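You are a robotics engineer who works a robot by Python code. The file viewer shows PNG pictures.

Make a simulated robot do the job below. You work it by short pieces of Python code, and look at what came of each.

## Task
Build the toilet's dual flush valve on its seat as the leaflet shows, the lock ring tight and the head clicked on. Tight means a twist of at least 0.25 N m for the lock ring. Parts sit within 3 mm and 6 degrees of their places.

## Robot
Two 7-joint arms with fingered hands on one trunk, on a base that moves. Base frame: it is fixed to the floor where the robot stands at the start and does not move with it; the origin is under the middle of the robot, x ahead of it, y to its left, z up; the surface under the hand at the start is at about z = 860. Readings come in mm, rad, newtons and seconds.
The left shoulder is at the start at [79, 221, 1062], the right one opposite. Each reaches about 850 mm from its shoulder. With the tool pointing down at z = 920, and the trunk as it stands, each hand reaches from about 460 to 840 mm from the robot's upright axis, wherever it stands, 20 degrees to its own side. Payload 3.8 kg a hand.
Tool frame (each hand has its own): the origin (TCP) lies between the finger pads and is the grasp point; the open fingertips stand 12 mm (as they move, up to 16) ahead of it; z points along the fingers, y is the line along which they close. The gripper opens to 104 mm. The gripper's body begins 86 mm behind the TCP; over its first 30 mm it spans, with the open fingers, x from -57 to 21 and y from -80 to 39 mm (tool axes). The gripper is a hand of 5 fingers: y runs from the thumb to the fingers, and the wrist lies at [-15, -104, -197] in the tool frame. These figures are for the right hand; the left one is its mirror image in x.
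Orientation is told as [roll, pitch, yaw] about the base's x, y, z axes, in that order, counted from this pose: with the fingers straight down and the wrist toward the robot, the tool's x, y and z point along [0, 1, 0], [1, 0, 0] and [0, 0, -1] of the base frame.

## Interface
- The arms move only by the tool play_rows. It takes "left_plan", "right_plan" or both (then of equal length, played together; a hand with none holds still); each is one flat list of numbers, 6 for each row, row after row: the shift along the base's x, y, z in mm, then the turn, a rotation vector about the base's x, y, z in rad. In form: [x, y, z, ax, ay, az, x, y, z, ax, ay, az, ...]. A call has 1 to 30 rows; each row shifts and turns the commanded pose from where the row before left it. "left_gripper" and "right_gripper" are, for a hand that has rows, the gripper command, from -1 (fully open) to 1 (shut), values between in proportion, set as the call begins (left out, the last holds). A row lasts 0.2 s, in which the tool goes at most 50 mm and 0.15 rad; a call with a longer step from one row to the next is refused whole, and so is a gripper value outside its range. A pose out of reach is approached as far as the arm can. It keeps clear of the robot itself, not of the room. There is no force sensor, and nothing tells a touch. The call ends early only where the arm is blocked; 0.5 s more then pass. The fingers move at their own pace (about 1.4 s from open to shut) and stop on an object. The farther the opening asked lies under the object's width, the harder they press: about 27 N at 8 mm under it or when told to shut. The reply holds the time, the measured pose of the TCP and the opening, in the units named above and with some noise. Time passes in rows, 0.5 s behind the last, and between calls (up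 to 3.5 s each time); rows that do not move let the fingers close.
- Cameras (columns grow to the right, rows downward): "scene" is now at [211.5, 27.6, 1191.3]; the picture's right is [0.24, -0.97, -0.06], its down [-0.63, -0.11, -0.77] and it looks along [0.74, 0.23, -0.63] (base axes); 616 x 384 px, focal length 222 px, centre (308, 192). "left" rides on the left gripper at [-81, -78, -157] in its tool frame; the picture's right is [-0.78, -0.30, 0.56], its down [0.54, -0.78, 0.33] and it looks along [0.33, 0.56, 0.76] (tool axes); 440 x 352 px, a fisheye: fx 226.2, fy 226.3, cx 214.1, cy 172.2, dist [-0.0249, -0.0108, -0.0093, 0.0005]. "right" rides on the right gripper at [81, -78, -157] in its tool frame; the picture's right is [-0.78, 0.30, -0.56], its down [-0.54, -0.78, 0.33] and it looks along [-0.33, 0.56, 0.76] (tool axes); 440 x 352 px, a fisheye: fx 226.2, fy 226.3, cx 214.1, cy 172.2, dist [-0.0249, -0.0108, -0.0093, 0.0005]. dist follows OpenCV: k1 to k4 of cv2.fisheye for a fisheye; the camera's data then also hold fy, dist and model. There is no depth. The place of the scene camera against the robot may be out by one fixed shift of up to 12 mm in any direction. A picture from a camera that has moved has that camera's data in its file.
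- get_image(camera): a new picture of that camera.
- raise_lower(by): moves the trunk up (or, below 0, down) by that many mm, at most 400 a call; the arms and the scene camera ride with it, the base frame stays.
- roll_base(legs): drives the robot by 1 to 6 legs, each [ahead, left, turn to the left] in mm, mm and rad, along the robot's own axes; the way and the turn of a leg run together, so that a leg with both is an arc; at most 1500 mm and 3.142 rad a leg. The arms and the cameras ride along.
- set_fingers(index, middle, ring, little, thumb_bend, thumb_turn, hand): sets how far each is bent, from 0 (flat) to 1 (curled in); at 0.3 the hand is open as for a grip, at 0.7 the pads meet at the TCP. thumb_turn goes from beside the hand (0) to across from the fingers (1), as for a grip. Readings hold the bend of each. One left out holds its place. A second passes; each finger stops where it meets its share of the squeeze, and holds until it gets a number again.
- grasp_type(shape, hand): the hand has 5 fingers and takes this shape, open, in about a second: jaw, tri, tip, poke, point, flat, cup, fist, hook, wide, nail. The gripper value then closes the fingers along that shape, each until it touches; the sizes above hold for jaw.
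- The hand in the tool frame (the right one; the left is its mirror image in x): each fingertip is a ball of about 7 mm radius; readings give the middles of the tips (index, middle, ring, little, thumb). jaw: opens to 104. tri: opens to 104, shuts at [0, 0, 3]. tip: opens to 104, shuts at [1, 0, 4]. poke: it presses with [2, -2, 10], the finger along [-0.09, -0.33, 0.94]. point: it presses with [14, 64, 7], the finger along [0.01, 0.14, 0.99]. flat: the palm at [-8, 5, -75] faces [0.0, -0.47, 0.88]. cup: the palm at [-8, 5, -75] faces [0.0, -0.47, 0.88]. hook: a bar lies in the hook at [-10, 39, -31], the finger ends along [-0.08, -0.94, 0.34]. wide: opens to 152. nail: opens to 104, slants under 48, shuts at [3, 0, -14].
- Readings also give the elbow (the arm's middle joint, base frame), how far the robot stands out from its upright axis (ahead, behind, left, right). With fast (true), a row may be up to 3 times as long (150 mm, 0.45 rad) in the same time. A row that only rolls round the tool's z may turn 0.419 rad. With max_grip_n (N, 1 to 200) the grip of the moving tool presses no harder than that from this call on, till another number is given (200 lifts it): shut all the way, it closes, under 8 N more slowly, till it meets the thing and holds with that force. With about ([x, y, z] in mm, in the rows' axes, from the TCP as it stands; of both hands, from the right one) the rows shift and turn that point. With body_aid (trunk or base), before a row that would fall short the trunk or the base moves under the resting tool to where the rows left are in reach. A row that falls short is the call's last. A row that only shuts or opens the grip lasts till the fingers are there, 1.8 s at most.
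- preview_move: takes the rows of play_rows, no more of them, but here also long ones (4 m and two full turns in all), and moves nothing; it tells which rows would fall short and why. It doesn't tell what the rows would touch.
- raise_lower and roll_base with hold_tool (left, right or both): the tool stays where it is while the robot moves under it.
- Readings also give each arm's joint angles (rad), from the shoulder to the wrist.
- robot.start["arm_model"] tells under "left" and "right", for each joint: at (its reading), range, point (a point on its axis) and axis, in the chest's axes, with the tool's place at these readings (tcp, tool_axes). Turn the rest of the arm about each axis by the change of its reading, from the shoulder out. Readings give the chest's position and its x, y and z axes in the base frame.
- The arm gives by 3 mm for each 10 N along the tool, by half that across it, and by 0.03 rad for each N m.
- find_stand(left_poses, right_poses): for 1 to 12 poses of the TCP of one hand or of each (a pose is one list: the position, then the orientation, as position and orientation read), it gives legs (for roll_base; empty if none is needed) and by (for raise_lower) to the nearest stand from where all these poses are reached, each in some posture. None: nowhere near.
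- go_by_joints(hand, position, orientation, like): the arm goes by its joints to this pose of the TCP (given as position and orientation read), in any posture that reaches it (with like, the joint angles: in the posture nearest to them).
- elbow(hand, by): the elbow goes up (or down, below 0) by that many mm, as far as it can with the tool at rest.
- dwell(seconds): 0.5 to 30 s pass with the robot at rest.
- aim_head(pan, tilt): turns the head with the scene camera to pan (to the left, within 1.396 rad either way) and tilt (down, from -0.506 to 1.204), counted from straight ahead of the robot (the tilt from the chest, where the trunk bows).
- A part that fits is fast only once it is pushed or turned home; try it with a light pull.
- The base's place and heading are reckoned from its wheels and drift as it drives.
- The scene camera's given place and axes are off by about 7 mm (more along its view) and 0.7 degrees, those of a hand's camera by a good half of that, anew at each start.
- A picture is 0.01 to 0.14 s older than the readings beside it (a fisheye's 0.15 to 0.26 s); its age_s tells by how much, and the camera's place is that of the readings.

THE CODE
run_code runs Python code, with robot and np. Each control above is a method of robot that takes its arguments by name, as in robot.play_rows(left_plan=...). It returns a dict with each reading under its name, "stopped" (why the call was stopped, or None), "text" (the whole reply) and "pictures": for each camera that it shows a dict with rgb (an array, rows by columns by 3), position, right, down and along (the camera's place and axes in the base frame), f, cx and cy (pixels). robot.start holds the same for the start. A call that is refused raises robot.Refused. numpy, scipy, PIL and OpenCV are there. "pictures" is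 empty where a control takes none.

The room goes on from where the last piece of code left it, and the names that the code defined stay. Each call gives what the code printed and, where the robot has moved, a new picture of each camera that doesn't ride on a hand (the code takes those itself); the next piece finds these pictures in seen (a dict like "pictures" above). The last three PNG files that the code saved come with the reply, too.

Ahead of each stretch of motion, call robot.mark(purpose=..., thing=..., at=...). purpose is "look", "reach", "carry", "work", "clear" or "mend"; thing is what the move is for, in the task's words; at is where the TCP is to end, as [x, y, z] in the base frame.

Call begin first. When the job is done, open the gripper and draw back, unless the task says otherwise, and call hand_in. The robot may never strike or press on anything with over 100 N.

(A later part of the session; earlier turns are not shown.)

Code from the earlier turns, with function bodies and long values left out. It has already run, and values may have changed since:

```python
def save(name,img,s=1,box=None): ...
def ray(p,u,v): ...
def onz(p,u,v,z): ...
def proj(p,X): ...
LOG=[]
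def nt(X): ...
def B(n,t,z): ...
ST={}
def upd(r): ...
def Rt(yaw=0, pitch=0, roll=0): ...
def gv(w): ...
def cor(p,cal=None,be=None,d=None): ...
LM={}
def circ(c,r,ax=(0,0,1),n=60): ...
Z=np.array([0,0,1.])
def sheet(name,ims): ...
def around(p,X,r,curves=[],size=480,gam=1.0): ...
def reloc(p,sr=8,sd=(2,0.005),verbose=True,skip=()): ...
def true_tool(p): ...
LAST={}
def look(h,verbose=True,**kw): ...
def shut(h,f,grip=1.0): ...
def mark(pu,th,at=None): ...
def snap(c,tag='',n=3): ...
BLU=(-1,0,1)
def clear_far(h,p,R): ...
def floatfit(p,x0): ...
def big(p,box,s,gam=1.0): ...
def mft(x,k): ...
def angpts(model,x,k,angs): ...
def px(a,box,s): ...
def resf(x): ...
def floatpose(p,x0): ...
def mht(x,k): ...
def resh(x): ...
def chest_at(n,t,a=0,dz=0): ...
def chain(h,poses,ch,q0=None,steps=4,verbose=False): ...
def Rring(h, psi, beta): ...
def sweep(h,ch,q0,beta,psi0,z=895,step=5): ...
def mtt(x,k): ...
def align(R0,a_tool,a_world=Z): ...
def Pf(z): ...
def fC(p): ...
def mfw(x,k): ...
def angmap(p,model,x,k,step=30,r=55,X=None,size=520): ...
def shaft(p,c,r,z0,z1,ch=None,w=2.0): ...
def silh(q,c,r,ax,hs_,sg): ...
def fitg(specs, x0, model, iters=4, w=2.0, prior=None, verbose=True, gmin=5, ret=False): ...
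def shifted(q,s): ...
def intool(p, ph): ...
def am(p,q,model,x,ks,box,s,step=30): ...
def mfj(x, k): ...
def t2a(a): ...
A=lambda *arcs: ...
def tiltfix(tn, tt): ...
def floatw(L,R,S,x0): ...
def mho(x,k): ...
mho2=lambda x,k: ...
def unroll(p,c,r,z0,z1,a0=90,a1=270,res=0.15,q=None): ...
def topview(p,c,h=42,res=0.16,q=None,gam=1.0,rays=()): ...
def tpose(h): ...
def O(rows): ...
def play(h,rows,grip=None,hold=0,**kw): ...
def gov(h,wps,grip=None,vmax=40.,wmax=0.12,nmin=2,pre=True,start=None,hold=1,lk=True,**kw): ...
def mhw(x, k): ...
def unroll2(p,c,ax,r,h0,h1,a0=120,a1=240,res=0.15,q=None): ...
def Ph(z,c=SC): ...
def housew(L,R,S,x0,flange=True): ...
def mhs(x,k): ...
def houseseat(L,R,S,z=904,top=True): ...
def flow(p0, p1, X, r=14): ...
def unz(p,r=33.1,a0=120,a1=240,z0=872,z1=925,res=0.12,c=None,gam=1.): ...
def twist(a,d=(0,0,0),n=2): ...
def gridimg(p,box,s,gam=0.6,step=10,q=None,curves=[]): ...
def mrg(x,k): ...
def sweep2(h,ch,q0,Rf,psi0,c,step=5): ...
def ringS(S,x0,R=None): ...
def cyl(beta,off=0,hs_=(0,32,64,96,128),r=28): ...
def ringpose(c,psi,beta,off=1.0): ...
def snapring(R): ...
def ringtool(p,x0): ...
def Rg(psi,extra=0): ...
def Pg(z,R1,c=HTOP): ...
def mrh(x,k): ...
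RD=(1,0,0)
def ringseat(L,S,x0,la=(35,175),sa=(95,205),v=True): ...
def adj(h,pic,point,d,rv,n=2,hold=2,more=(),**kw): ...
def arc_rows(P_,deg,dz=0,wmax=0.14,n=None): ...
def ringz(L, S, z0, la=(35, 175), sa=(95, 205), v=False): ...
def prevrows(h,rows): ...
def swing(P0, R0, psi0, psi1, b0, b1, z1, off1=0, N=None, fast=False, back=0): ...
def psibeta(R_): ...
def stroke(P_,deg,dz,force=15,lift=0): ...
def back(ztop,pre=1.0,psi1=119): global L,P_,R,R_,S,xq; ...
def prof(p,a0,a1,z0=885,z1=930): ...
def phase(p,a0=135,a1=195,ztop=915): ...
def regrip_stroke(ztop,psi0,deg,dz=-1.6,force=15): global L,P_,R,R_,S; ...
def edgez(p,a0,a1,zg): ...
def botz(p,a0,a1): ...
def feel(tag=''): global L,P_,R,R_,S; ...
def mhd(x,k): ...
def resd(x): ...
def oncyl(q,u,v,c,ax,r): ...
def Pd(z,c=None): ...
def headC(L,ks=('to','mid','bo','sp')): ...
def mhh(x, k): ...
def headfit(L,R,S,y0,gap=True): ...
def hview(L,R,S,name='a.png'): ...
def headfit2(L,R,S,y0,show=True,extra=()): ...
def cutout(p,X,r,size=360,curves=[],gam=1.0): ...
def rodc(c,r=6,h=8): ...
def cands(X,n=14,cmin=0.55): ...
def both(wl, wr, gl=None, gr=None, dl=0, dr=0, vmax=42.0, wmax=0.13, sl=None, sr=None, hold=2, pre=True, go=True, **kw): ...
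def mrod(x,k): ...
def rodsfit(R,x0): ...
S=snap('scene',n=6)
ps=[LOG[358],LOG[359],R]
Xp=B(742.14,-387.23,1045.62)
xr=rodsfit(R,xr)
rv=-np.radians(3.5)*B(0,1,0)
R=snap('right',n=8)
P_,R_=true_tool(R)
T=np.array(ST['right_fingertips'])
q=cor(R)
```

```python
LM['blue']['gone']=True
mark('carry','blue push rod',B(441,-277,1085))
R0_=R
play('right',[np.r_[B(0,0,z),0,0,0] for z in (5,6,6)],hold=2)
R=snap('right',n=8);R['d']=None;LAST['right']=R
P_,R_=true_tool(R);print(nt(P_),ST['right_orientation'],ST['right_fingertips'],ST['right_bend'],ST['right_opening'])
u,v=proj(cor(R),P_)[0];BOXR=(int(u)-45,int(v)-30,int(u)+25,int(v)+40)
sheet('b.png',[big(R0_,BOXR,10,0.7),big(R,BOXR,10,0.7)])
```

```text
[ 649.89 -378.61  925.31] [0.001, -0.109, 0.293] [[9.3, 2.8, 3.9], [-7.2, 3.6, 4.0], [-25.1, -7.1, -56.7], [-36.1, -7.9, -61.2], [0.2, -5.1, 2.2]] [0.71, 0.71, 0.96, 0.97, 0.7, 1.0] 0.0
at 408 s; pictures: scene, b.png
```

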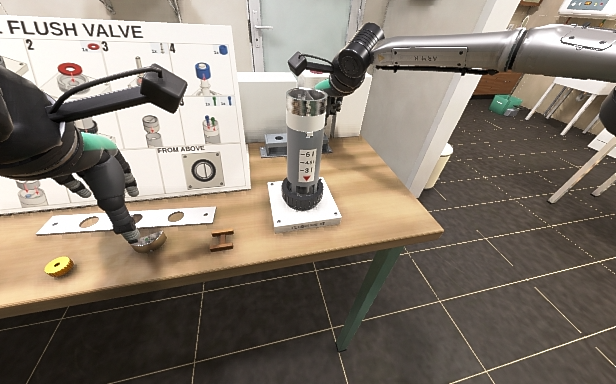

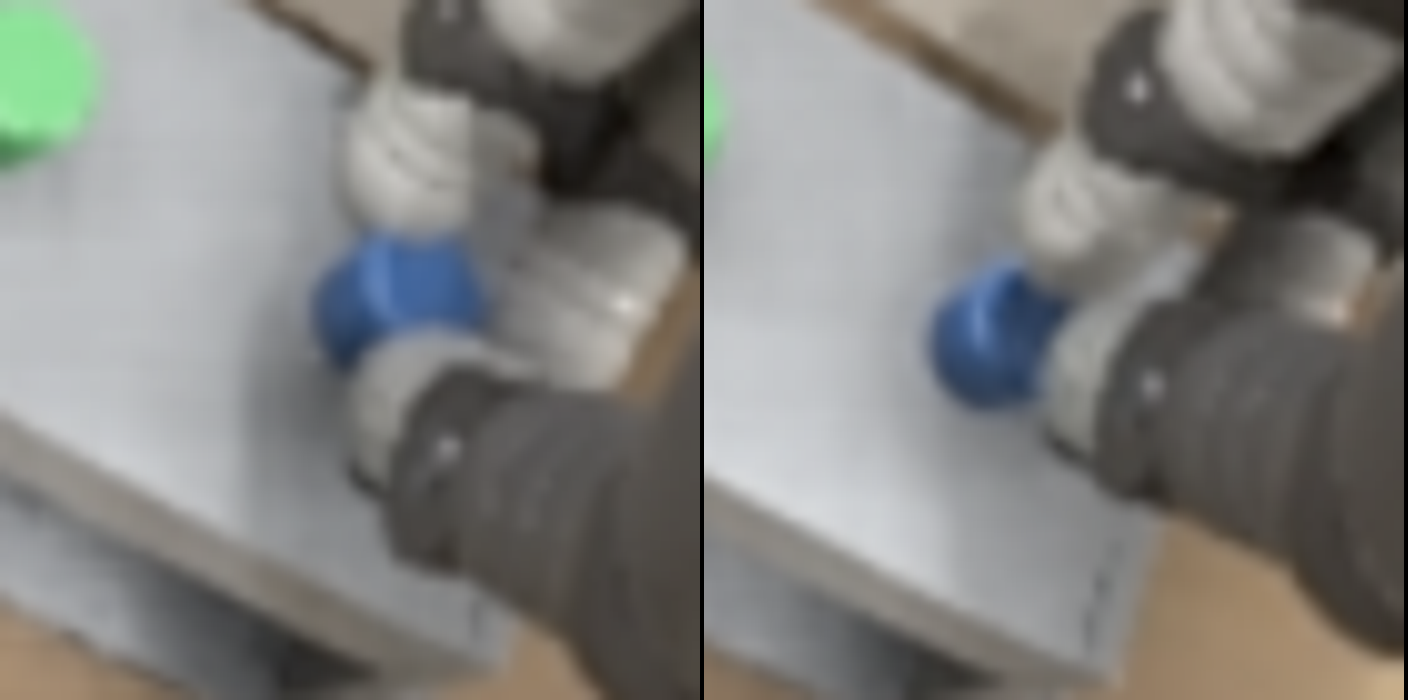

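```python
LM['blue'].pop('gone',None)
print(nt(onz(cor(LOG[359]),166,163,860)))
mark('mend','blue push rod',B(632,-378,928))
gov('right',(B(632,-378,928),Rt(12,-2,0)),hold=0,lk=False,start=true_tool(R))
upd(robot.grasp_type(shape='nail',hand='right'))
print(ST['right_fingertips'],ST['right_opening'])
play('right',[np.zeros(6)],grip=gv(24),hold=2,max_grip_n=20)
R=snap('right',n=8);R['d']=None;LAST['right']=R
P_,R_=true_tool(R);print(nt(P_),ST['right_orientation'],ST['right_fingertips'],ST['right_bend'],ST['right_opening'],ST['right_joint angles'])
T=np.array(ST['right_fingertips']);q=cor(R)
sheet('b.png',[around(R,P_+R_@[0,10,-20],55,[circ(P_+R_@t,7,P_+R_@t-q['position']) for t in T[[0,1,4]]],size=900,gam=0.7)])
```

```text
[ 710.45 -330.18  860.  ]
right open 0.0 q [2.248, 0.696, -2.021, 1.309, -1.492, 0.86, -2.704] t 409.0
[[1.2, 55.4, 3.4], [-8.9, -6.1, -44.2], [-24.8, -7.3, -59.1], [-35.6, -8.0, -65.4], [0.1, -55.6, 2.5]] 96.0
[ 631.23 -377.8   928.19] [-0.004, -0.033, 0.503] [[2.0, 18.6, -15.0], [-8.7, -4.6, -47.8], [-24.9, -7.5, -55.3], [-37.3, -7.8, -61.9], [1.8, -20.0, -14.7]] [0.71, 0.93, 0.95, 0.96, 0.5, 1.0] 24.0 [2.248, 0.696, -2.021, 1.309, -1.494, 0.86, -2.702]
at 413 s; pictures: scene, b.png
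```

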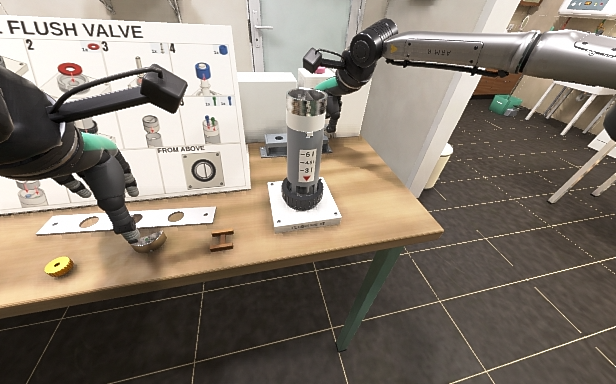

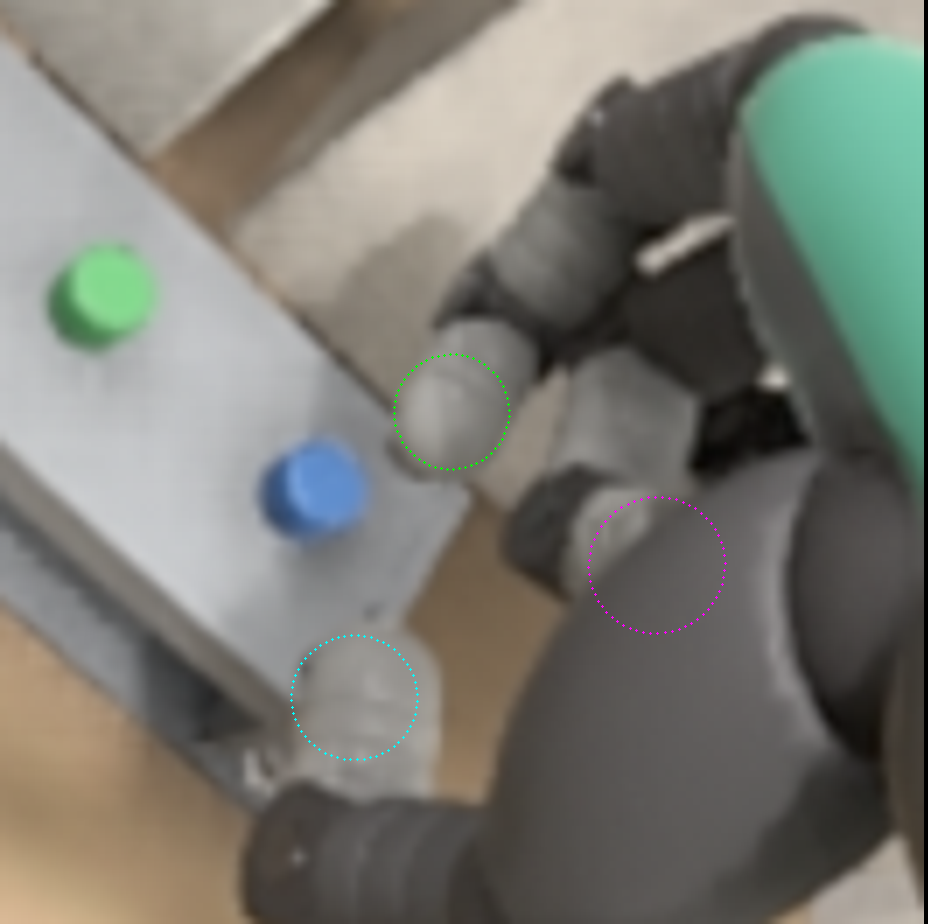

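```python
def unar(p,X,r,size,uv):
    q=cor(p);u,v=proj(q,X)[0];e=int(np.ceil(np.abs(proj(q,circ(X,r,X-q['position']))-[u,v]).max()));s=max(1,int(round(size/(2*e))))
    return (int(u)-e+(uv[0]+0.5)/s-0.5,int(v)-e+(uv[1]+0.5)/s-0.5)
def onx(p,uv,x):
    q=intool(p,p);d=ray(q,*uv);d=d[-1] if isinstance(d,tuple) else d;return q['position']+d*(x-q['position'][0])/d[0]
X0=P_+R_@[0,10,-20]
for nm,uv,x in (('PIP pin',(597,118),14),('PIP out',(625,78),10),('DIP',(470,290),9),('DIP out',(437,322),7),('nail',(392,462),4),('thumb nail',(300,660),4),('thumb IP pin',(297,856),11),('thumb IP low',(243,850),8)):
    print(nm,onx(R,unar(R,X0,55,900,uv),x))
p=LOG[358];Pp,Rp_=true_tool(p)
for nm,uv,x in (('tri PIP pin',(1338-880,313),19),('tri DIP',(1303-880,355),17)):
    print(nm,onx(p,(uv[0]/2,uv[1]/2),x))
save('a.png',R['rgb'],2.5)
sheet('b.png',[big(p,(190,120,290,220),8,0.6),big(R,(190,120,290,220),8,0.6)])
```

```text
PIP pin [ 14.    40.12 -48.18]
PIP out [ 10.    51.72 -44.99]
DIP [  9.    29.54 -22.74]
DIP out [  7.    29.72 -13.19]
nail [ 4.   11.97 -8.37]
thumb nail [  4.   -14.61  -3.07]
thumb IP pin [ 11.   -43.76 -31.53]
thumb IP low [  8.   -41.33 -14.19]
tri PIP pin [ 19.    34.18 -37.73]
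tri DIP [ 17.    23.22 -15.82]
at 413 s; pictures: a.png, b.png
```

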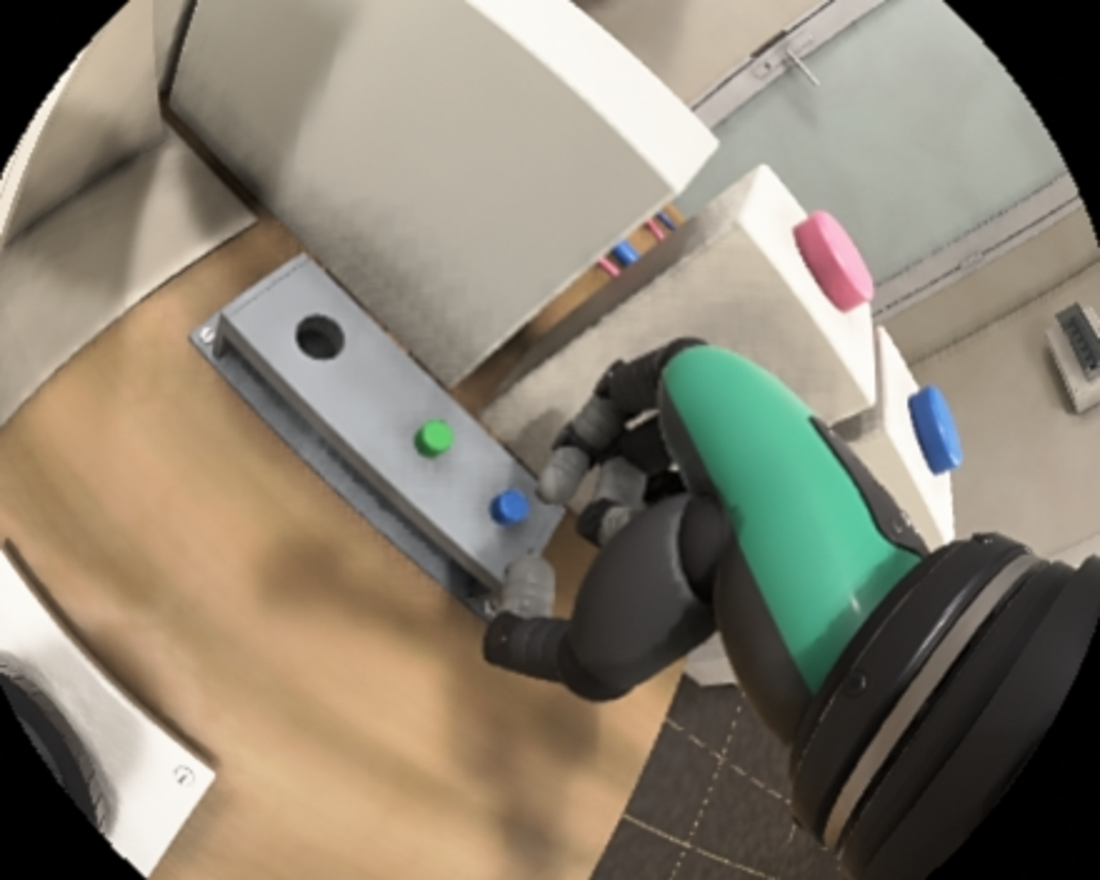

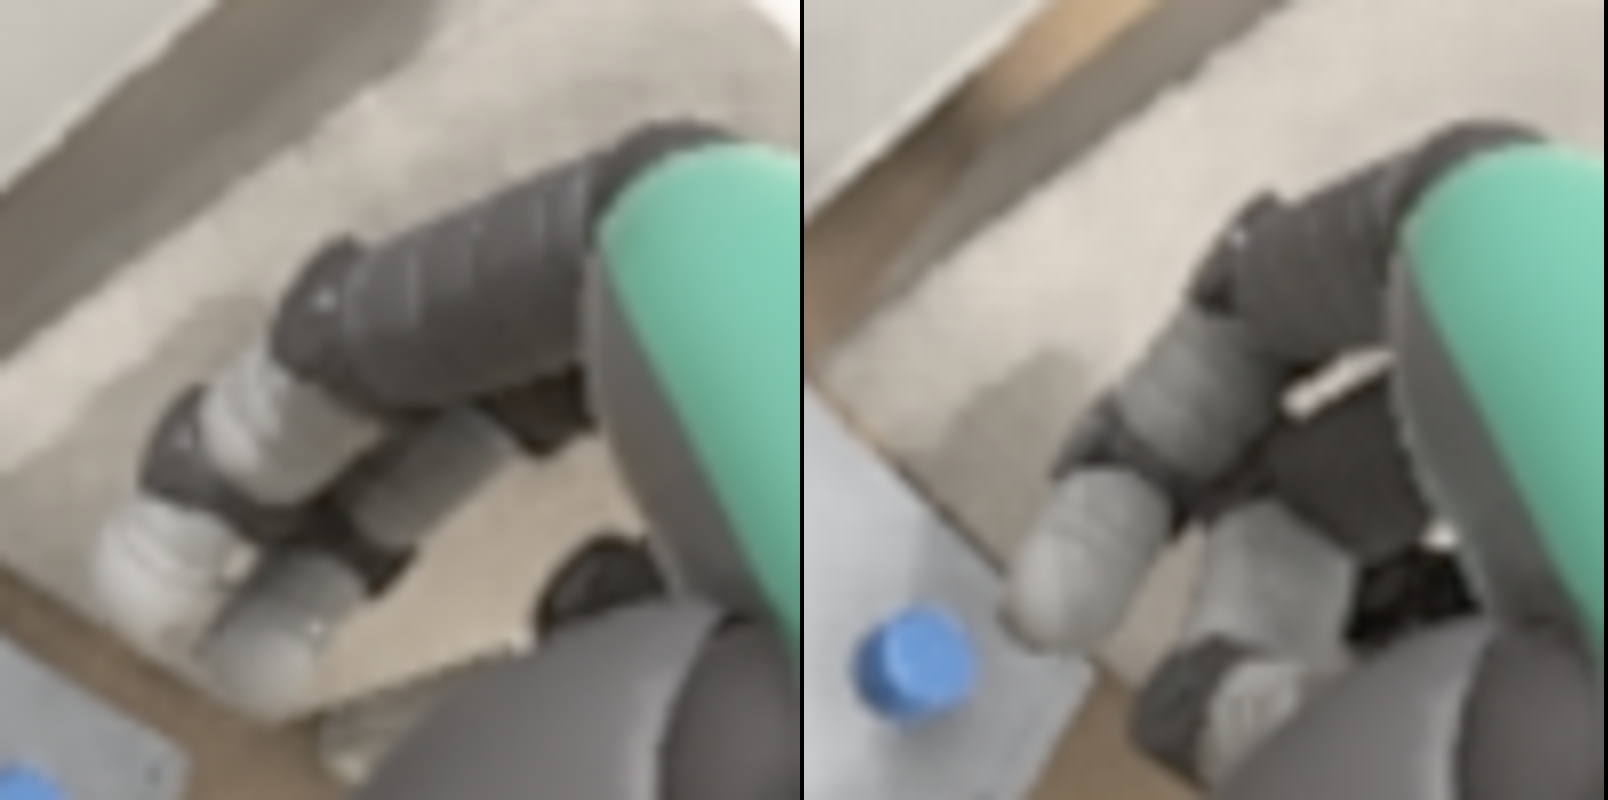

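```python
RN=Rt(12,-1.5,0);PIN=np.array([1.9,-0.7,-15.])
BLUE=B(651.3,-375.9,908.3)
tgt=BLUE+B(0,0,0.0)-RN@PIN
print(nt(tgt))
mark('reach','blue push rod',tgt)
gov('right',[(tgt+B(-1.5,0,16),RN),(tgt,RN)],vmax=14,hold=2,lk=False,start=true_tool(R))
R=snap('right',n=8);R['d']=None;LAST['right']=R
P_,R_=true_tool(R);print(nt(P_),nt(P_-tgt),ST['right_fingertips'])
xr=rodsfit(R,[651.3,-335.1,651.3,-375.9,908.3,899,6.2,651.4,-274.5,10.2])
print('blue in tool',R_.T@(B(*xr[2:5])-P_))
T=np.array(ST['right_fingertips']);q=cor(R)
sheet('b.png',[around(R,P_+R_@PIN,45,[circ(P_+R_@t,7,P_+R_@t-q['position']) for t in T[[0,4]]]+rodc(B(*xr[2:5]),6.2,9.3),size=800,gam=0.7)])
```

```text
[ 652.76 -377.53  893.32]
right open 23.9 q [2.155, 0.637, -2.009, 1.196, -1.48, 0.812, -2.751] t 414.3
[ 651.66 -376.56  895.92] [-1.1   0.98  2.59] [[2.0, 18.6, -15.0], [-8.7, -4.6, -47.8], [-24.9, -7.5, -55.3], [-37.3, -7.8, -61.9], [1.8, -20.0, -14.7]]
 fit [ 652.52 -334.81  653.08 -375.58  908.14  899.54    6.32  652.59 -274.38   10.19] r:gt(32,-0.06,0.25) r:gt(32,-0.01,0.13) r:gb(28,+0.12,0.13) r:bt(20,-0.13,0.13) r:bt(26,-0.11,0.13) r:bb(20,+0.13,0.25) r:h(72,-0.01,0.11)
blue in tool [  0.65   1.97 -12.17]
at 414 s; pictures: scene, b.png
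```

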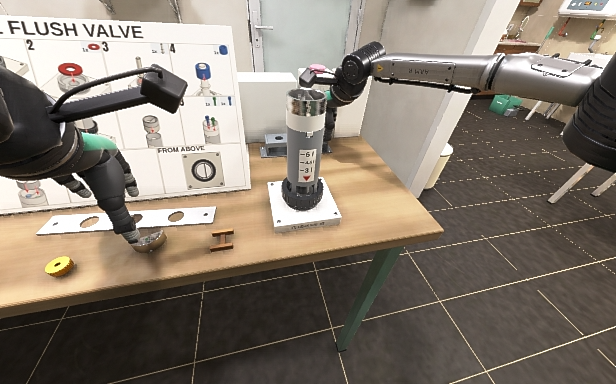

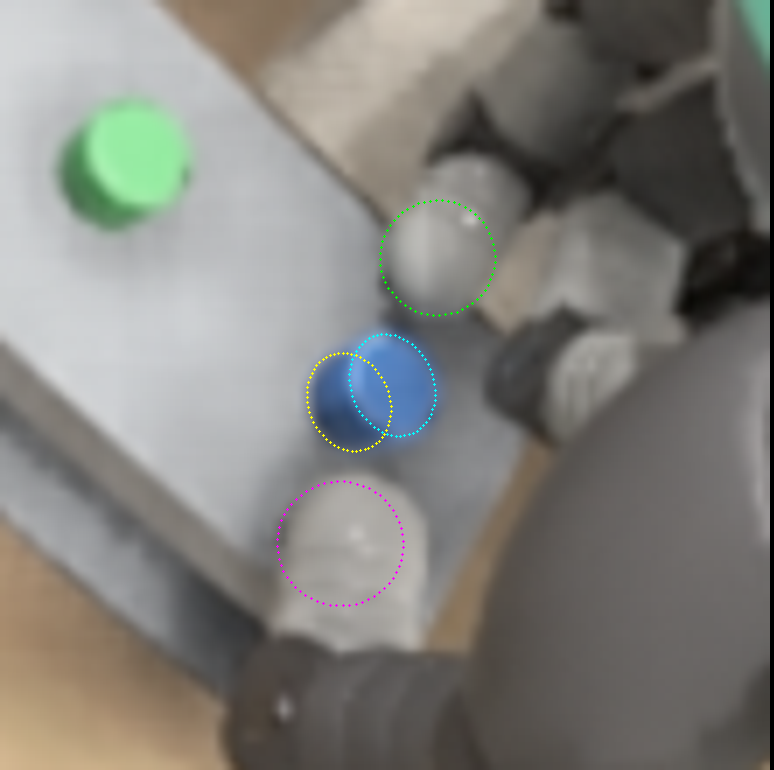

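```python
d=R_@np.array([-0.6,2.4,0]);d[2]=0
play('right',[np.r_[d*0.8+B(0,0,-2),0,0,0],np.r_[d*0.2+B(0,0,-3.3),0,0,0]],hold=2)
R=snap('right',n=8);R['d']=None;LAST['right']=R
P_,R_=true_tool(R);print(nt(P_),ST['right_fingertips'])
xr=rodsfit(R,xr)
print('blue in tool',R_.T@(B(*xr[2:5])-P_),'rack',xr[5]-P_[2])
T=np.array(ST['right_fingertips']);q=cor(R)
sheet('b.png',[around(R,P_+R_@PIN,45,[circ(P_+R_@t,7,P_+R_@t-q['position']) for t in T[[0,4]]]+rodc(B(*xr[2:5]),6.2,9.3),size=800,gam=0.7)])
```

```text
[ 651.29 -377.84  893.8 ] [[3.1, 18.1, -14.1], [-8.7, -4.6, -47.8], [-24.9, -7.5, -55.3], [-37.3, -7.8, -61.9], [1.8, -20.0, -14.7]]
 fit [ 650.99 -335.61  651.5  -376.51  909.14  900.14    6.31  651.29 -275.31   10.23] r:gt(32,+0.01,0.13) r:gt(32,+0.00,0.01) r:gb(28,+0.01,0.12) r:bt(20,-0.13,0.25) r:bt(26,-0.12,0.12) r:bb(20,+0.12,0.12) r:h(72,-0.00,0.12)
blue in tool [  1.23   1.06 -15.32] rack 6.346608184620436
at 415 s; pictures: scene, b.png
```

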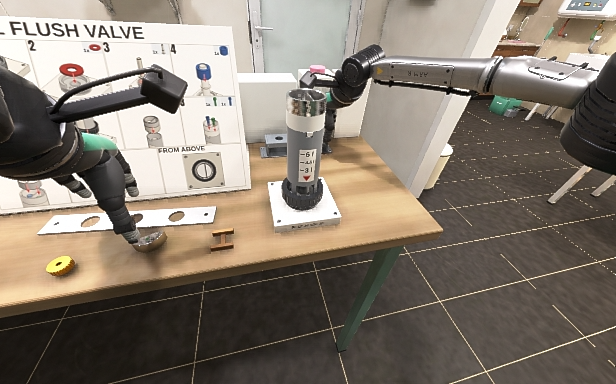

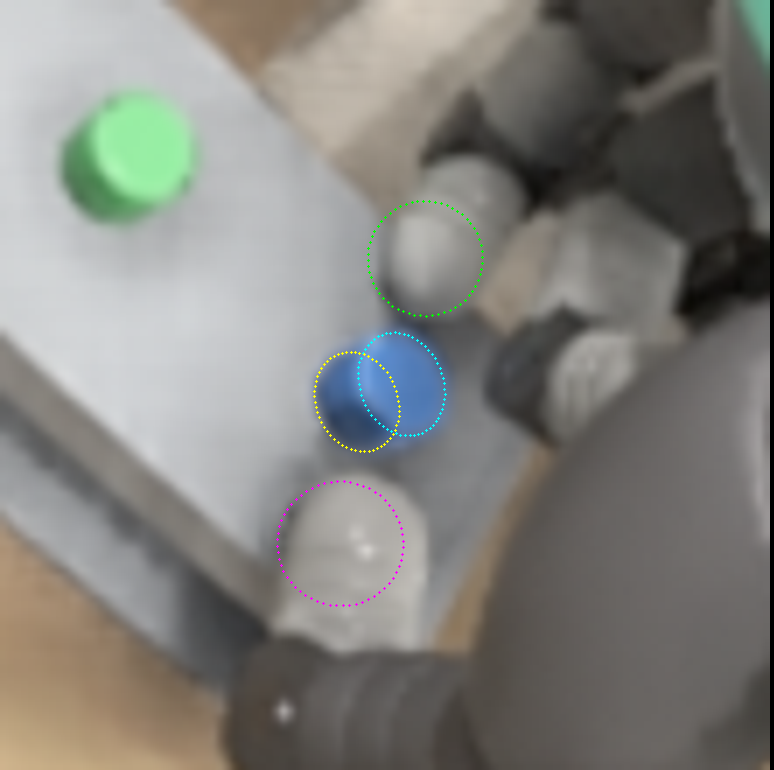

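```python
shut('right',5)
R0_=snap('right',n=6);R0_['d']=None
mark('carry','blue push rod',B(441,-277,1068))
play('right',[np.r_[B(0,0,z),0,0,0] for z in (6,8,6)],hold=2)
R=snap('right',n=8);R['d']=None;LAST['right']=R
P_,R_=true_tool(R);print(nt(P_),ST['right_orientation'],ST['right_fingertips'],ST['right_bend'],ST['right_opening'])
u,v=proj(cor(R),P_+R_@PIN)[0];BOXR=(int(u)-45,int(v)-30,int(u)+25,int(v)+40)
sheet('b.png',[big(R0_,BOXR,10,0.7),big(R,BOXR,10,0.7)])
```

```text
open 11.7 [[3.3, 9.1, -14.6], [-7.5, -4.2, -48.3], [-24.9, -7.5, -55.3], [-37.3, -7.8, -61.9], [2.3, -17.6, -14.4]] [0.75, 0.93, 0.95, 0.96, 0.5, 1.0]
[ 655.63 -378.23  907.86] [0.002, -0.024, 0.505] [[4.7, 10.1, -13.0], [-8.3, -4.2, -53.9], [-24.9, -5.7, -60.5], [-36.5, -6.5, -67.3], [3.8, -14.2, -15.1]] [0.74, 0.98, 0.99, 1.0, 0.5, 1.0] 7.5
at 417 s; pictures: scene, b.png
```

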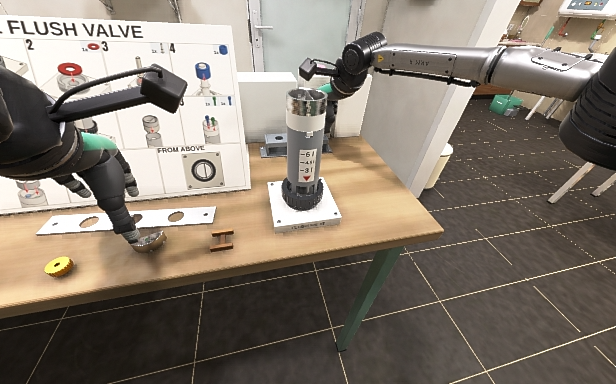

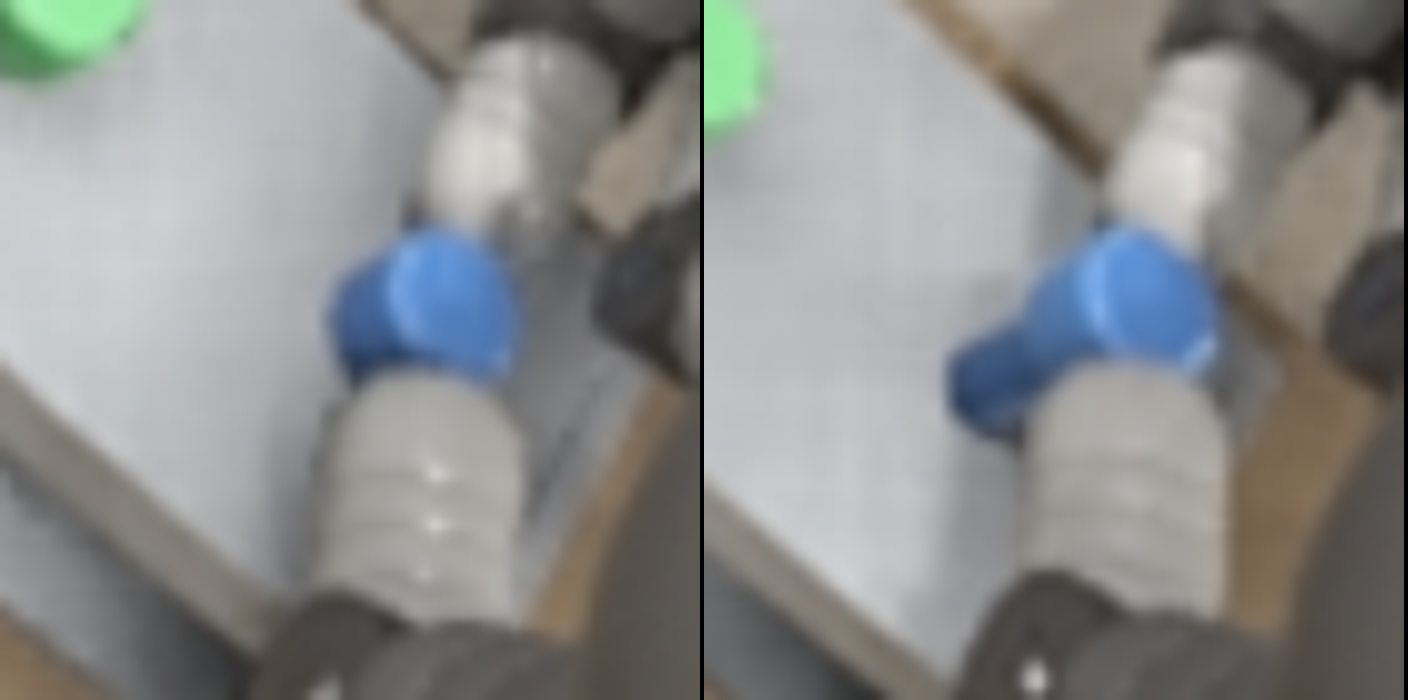

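```python
LM['blue']['gone']=True
R0_=R
play('right',[np.r_[B(-0.4,-0.3,8),0,0,0]]*2+[np.r_[B(0,0,8),0,0,0]],hold=2)
R=snap('right',n=8);R['d']=None;LAST['right']=R
P_,R_=true_tool(R);print(nt(P_),ST['right_orientation'],ST['right_fingertips'],ST['right_bend'],ST['right_opening'])
sheet('b.png',[big(R0_,BOXR,10,0.7),big(R,BOXR,10,0.7)])
```

```text
[ 655.66 -379.25  931.94] [0.002, -0.024, 0.505] [[4.7, 10.1, -13.0], [-8.3, -4.2, -53.9], [-24.9, -5.7, -60.5], [-36.5, -6.5, -67.3], [3.8, -14.2, -15.1]] [0.74, 0.98, 0.99, 1.0, 0.5, 1.0] 7.5
at 419 s; pictures: scene, b.png
```

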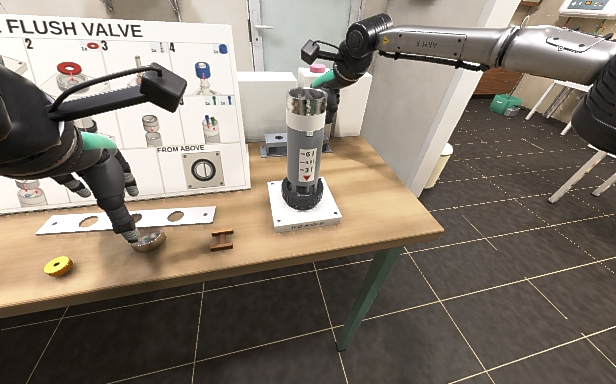

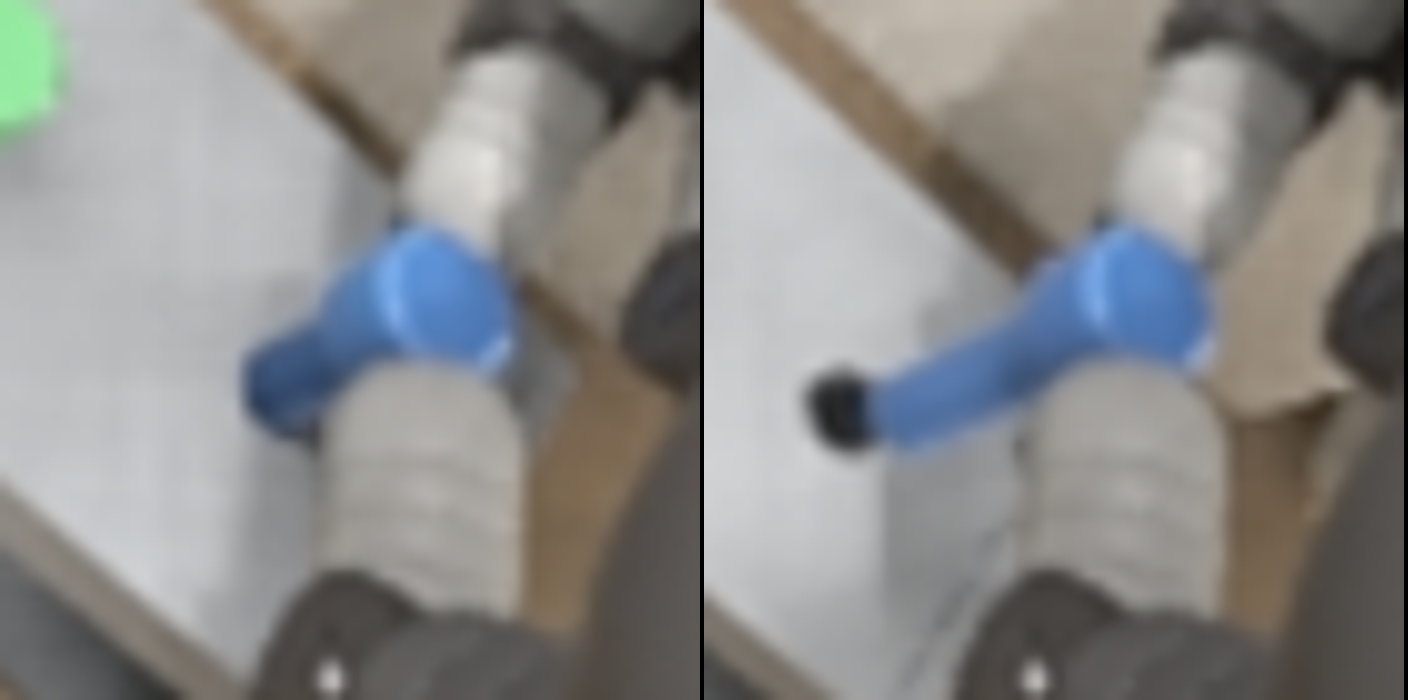

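```python
RV=Rt(12,0,0)
hov=B(440.7,-277.2,1101)-RV@np.array([3.5,-2,0])
gov('right',[(B(640,-372,985),RN),(B(560,-335,1095),RV),(B(470,-290,1115),RV),(hov,RV)],vmax=38,hold=2,lk=False,start=true_tool(R))
R=look('right');S=snap('scene',n=8);reloc(S)
print(nt(tpose('right')[0]),ST['right_opening'])
P_,R_=true_tool(R)
sheet('a.png',[big(S,(270,45,345,125),9),around(R,B(440.7,-283,1065),42,size=760,gam=0.8)])
save('b.png',R['rgb'],2)
```

```text
right open 7.3 q [2.637, 0.784, -1.777, 1.813, -1.415, 1.361, -2.292] t 421.7
reloc 372 right 17 / 18 med 0.08 d ntz [-0.49 -1.33  0.92] mrad [ 1.8   1.88 -0.79]
  true right [ 442.6  -281.16 1101.2 ] rpy [ 0.19  0.03 11.67]
reloc 373 scene 16 / 17 med 0.05 d ntz [-0.86  1.81 -0.33] mrad [-0.62 -0.82 -1.53]
[ 443.41 -280.03 1100.57] 7.3
at 422 s; pictures: scene, a.png, b.png
```

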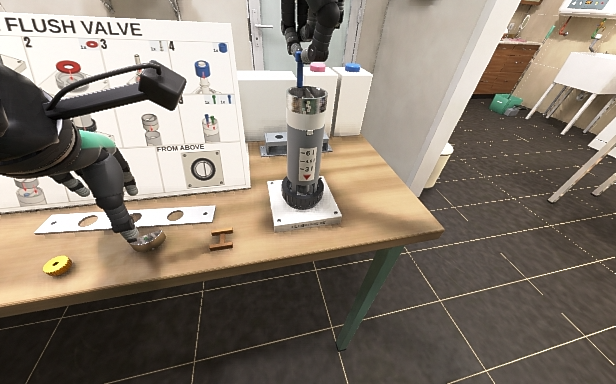

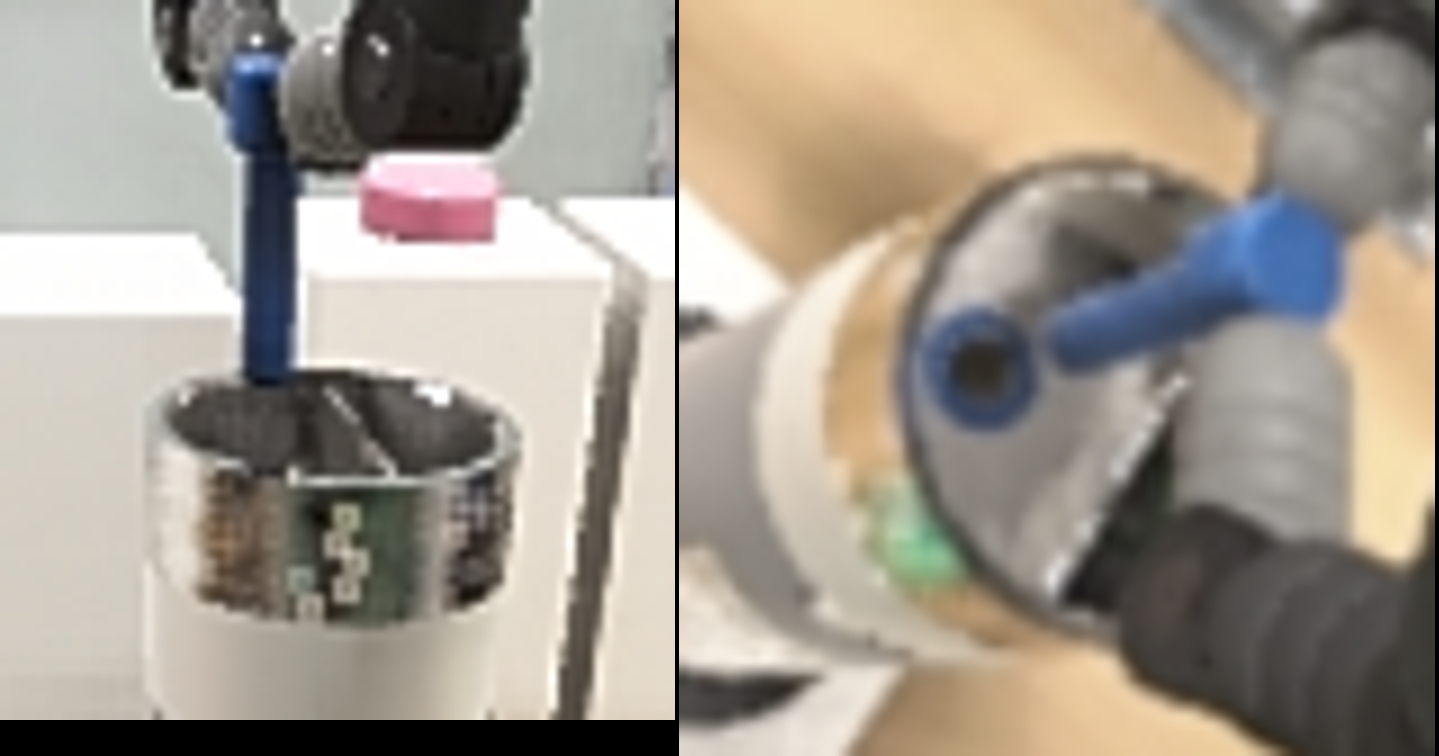

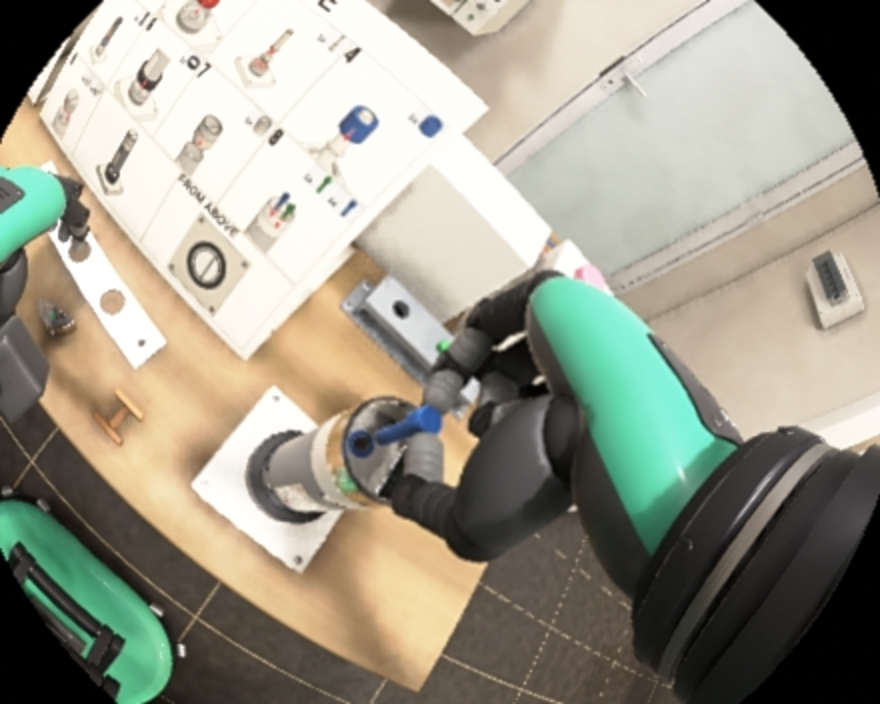

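```python
def mr(x,k):
    # x: rim centre 0:3 | rod top 3:6 | rod tip 6:9 | shaft r 9 | R offset 10:13 | hole n,t,depth 13:16 | ring r, hole r 16,17
    k,cam=k;o=x[10:13] if cam=='R' else np.zeros(3)
    c=B(*x[:3])+o;a=B(*x[3:6])+o;b=B(*x[6:9])+o;ax=(a-b)/np.linalg.norm(a-b)
    if k=='to': return c,27.8,Z
    if k=='ti': return c,25.7,Z
    if k=='mid': return c-19.9*Z,27.8,Z
    if k=='bo': return c-42.2*Z,27.8,Z
    if k=='top': return a,6.2,ax
    if k=='neck': return a-9.3*ax,6.2,ax
    if k=='tip': return b,x[9],ax
    h=c+B(x[13],x[14],-x[15])
    if k=='ring': return h,x[16],Z
    if k=='hole': return h,x[17],Z
def rodfit(S,R,x0,CH=BLU,shaftS=(2,24),tipS=True,hole=True,fix=None,show=True,ringarc=(0,360),holearc=(0,360),extra=()):
    sp=[(S,'mid',dict(arc=(110,220),sign=1)),(S,'bo',dict(arc=[(110,160),(195,225)],sign=-1)),(S,'bo',dict(side=(1,2,20),sign=1,ch=(0,0,1))),(S,'mid',dict(side=(1,3,17),sign=1)),
        (R,'mid',dict(arc=(85,200),sign=1,ch=(0,0,1))),(R,'bo',dict(arc=(95,165),sign=-1)),(R,'to',dict(arc=[(30,215)],sign=1,ch=(1,0,0),w=1.5)),
        (S,'tip',dict(side=(1,*shaftS),sign=1,ch=RD,step=1.5)),(S,'tip',dict(side=(-1,*shaftS),sign=1,ch=RD,step=1.5)),(S,'neck',dict(side=(-1,1,8),sign=1,ch=RD,step=1.5)),(S,'top',dict(arc=(-60,60),sign=-1,ch=CH)),
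        (R,'tip',dict(side=(1,1,14),sign=-1,ch=CH,step=1.5)),(R,'tip',dict(side=(-1,1,18),sign=-1,ch=CH,step=1.5)),(R,'tip',dict(arc=(80,210),sign=-1,ch=CH)),(R,'top',dict(arc=[(-110,30)],sign=-1,ch=CH)),(R,'neck',dict(side=(-1,1,8),sign=-1,ch=CH,step=1.5))]
    if tipS: sp+=[(S,'tip',dict(arc=(120,210),sign=-1,ch=CH))]
    if hole: sp+=[(R,'ring',dict(arc=ringarc,sign=-1,ch=CH)),(R,'hole',dict(arc=holearc,sign=1,ch=CH))]
    sp=[(p,(k,p['cam'][0].upper()),o) for p,k,o in sp+list(extra)]
    pr=lambda x:np.r_[(x[:3]-[440.7,-287.6,1070.8])*1.0,x[10:13]*0.7,(x[13]-0.02*x[14])*4,(fix(x) if fix else [])]
    x=fitg(sp,x0,mr,w=2.0,gmin=3,prior=pr)
    tip=x[6:9]-x[:3];ax=x[3:6]-x[6:9]
    print('tip rel rim',tip,'len',np.linalg.norm(ax),'lean',np.degrees(ax[:2]/ax[2]),'hole',x[13:16],'tip-hole',tip[:2]-x[13:15],'over floor',tip[2]+x[15])
    if show: sheet('a.png',[around(p,B(440.7,-283,1080),42,[circ(*mr(x,(k,p['cam'][0].upper()))) for k in ('to','mid','top','neck','tip','ring','hole')],size=800,gam=0.8) for p in (S,R)])
    return x
qS,qR=cor(S),cor(R)
def px(p,box,s,uv): return (box[0]+(uv[0]+0.5)/s-0.5,box[1]+(uv[1]+0.5)/s-0.5)
```

```text
at 422 s; pictures: none, as the robot has not moved
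```

```python
def T2(pa,ua,pb,ub):
    A=np.zeros((3,3));b=np.zeros(3)
    for p,u in ((pa,ua),(pb,ub)):
        q=cor(p);d=ray(q,*u);M=np.eye(3)-np.outer(d,d);A+=M;b+=M@q['position']
    return np.linalg.solve(A,b)
X0=B(440.7,-283,1065)
tip=T2(S,px(S,(270,45),9,(269,378)),R,unar(R,X0,42,760,(1075-679,340)));top=T2(S,px(S,(270,45),9,(268,62)),R,unar(R,X0,42,760,(1290-679,260)))
print(nt(tip),nt(top));h=onz(cor(R),*unar(R,X0,42,760,(980-679,368)),1051);print(nt(h))
xq=rodfit(S,R,np.r_[440.7,-287.6,1070.8,nt(top),nt(tip),3.5,0,0,0,nt(h)[:2]-[440.7,-287.6],19.8,7,4])
```

```text
[ 439.65 -276.83 1077.68] [ 440.7  -276.32 1117.12]
[ 441.48 -277.4  1051.  ]
 fit [ 441.06 -287.19 1071.13  439.43 -276.4  1116.97  439.76 -276.69 1078.5     3.8    -0.34   -0.01    1.76    0.2     9.78   20.51    7.47    3.96] s:('mid', 'S')(20,-0.01,0.14) s:('bo', 'S')(16,-0.01,0.13) s:('bo', 'S')|(8,+0.99,0.99) s:('mid', 'S')|(7,-0.13,0.13) r:('mid', 'R')(21,-0.00,0.13) r:('bo', 'R')(14,-0.24,0.24) r:('to', 'R')(37,+0.12,0.13) s:('tip', 'S')|(15,+0.12,0.12) s:('tip', 'S')|(15,+0.00,0.00) s:('neck', 'S')|(4,+0.13,0.50) s:('top', 'S')(19,-0.00,0.12) r:('tip', 'R')|(9,-0.13,0.13) r:('tip', 'R')|(12,-0.00,0.12) r:('tip', 'R')(26,-0.02,0.10) r:('top', 'R')(28,+0.01,0.12) r:('neck', 'R')|(5,-0.26,0.26) s:('tip', 'S')(18,+0.01,0.12) r:('ring', 'R')(65,+0.01,0.12) r:('hole', 'R')(72,+0.00,0.12)
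tip rel rim [-1.3  10.5   7.37] len 38.46988228395137 lean [-0.49  0.43] hole [ 0.2   9.78 20.51] tip-hole [-1.49  0.72] over floor 27.88357886663842
at 422 s; pictures: a.png
```

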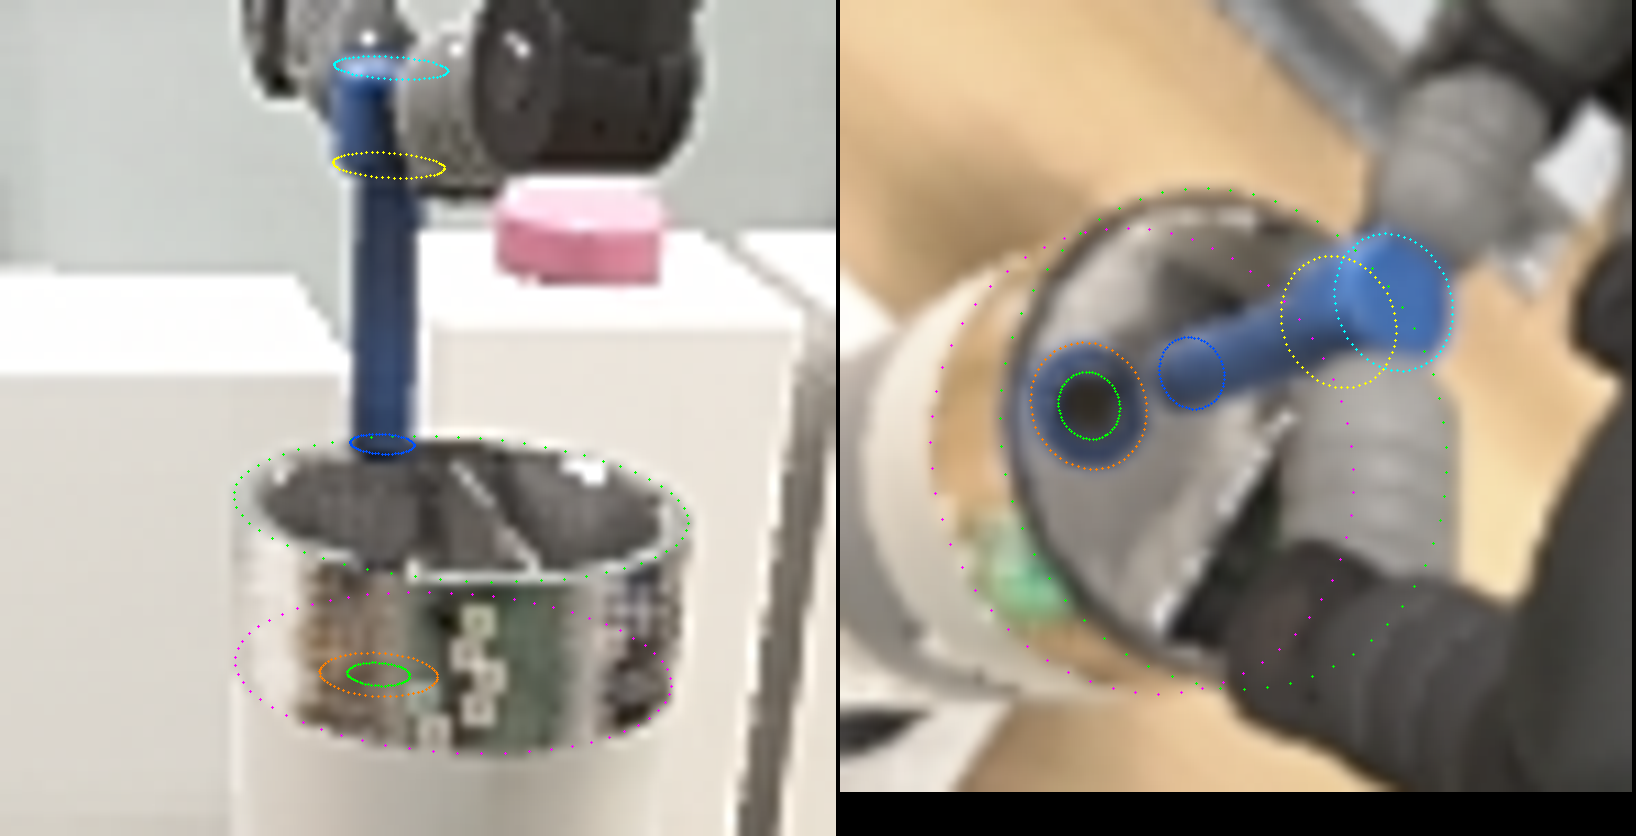

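```python
d=B(1.5,-0.7,-23.5)
play('right',[np.r_[d*w,0,0,0] for w in (0.25,0.35,0.27,0.13)],hold=2)
R=look('right');S=snap('scene',n=8);reloc(S)
x0=xq.copy();dd=nt(true_tool(R)[0]-P_);print(dd);x0[3:6]+=dd;x0[6:9]+=dd;P_,R_=true_tool(R)
sheet('b.png',[big(S,(270,45,345,125),9),around(R,B(440.7,-283,1065),36,size=760,gam=0.8)])
```

```text
reloc 374 right 17 / 18 med 0.08 d ntz [-1.45 -1.   -0.68] mrad [1.38 2.24 0.09]
  true right [ 442.47 -279.6  1076.79] rpy [ 0.15  0.01 11.73]
reloc 375 scene 16 / 16 med 0.05 d ntz [-0.73  1.79 -0.02] mrad [-0.58 -0.09 -1.51]
[ -0.13   1.56 -24.41]
at 423 s; pictures: scene, b.png
```

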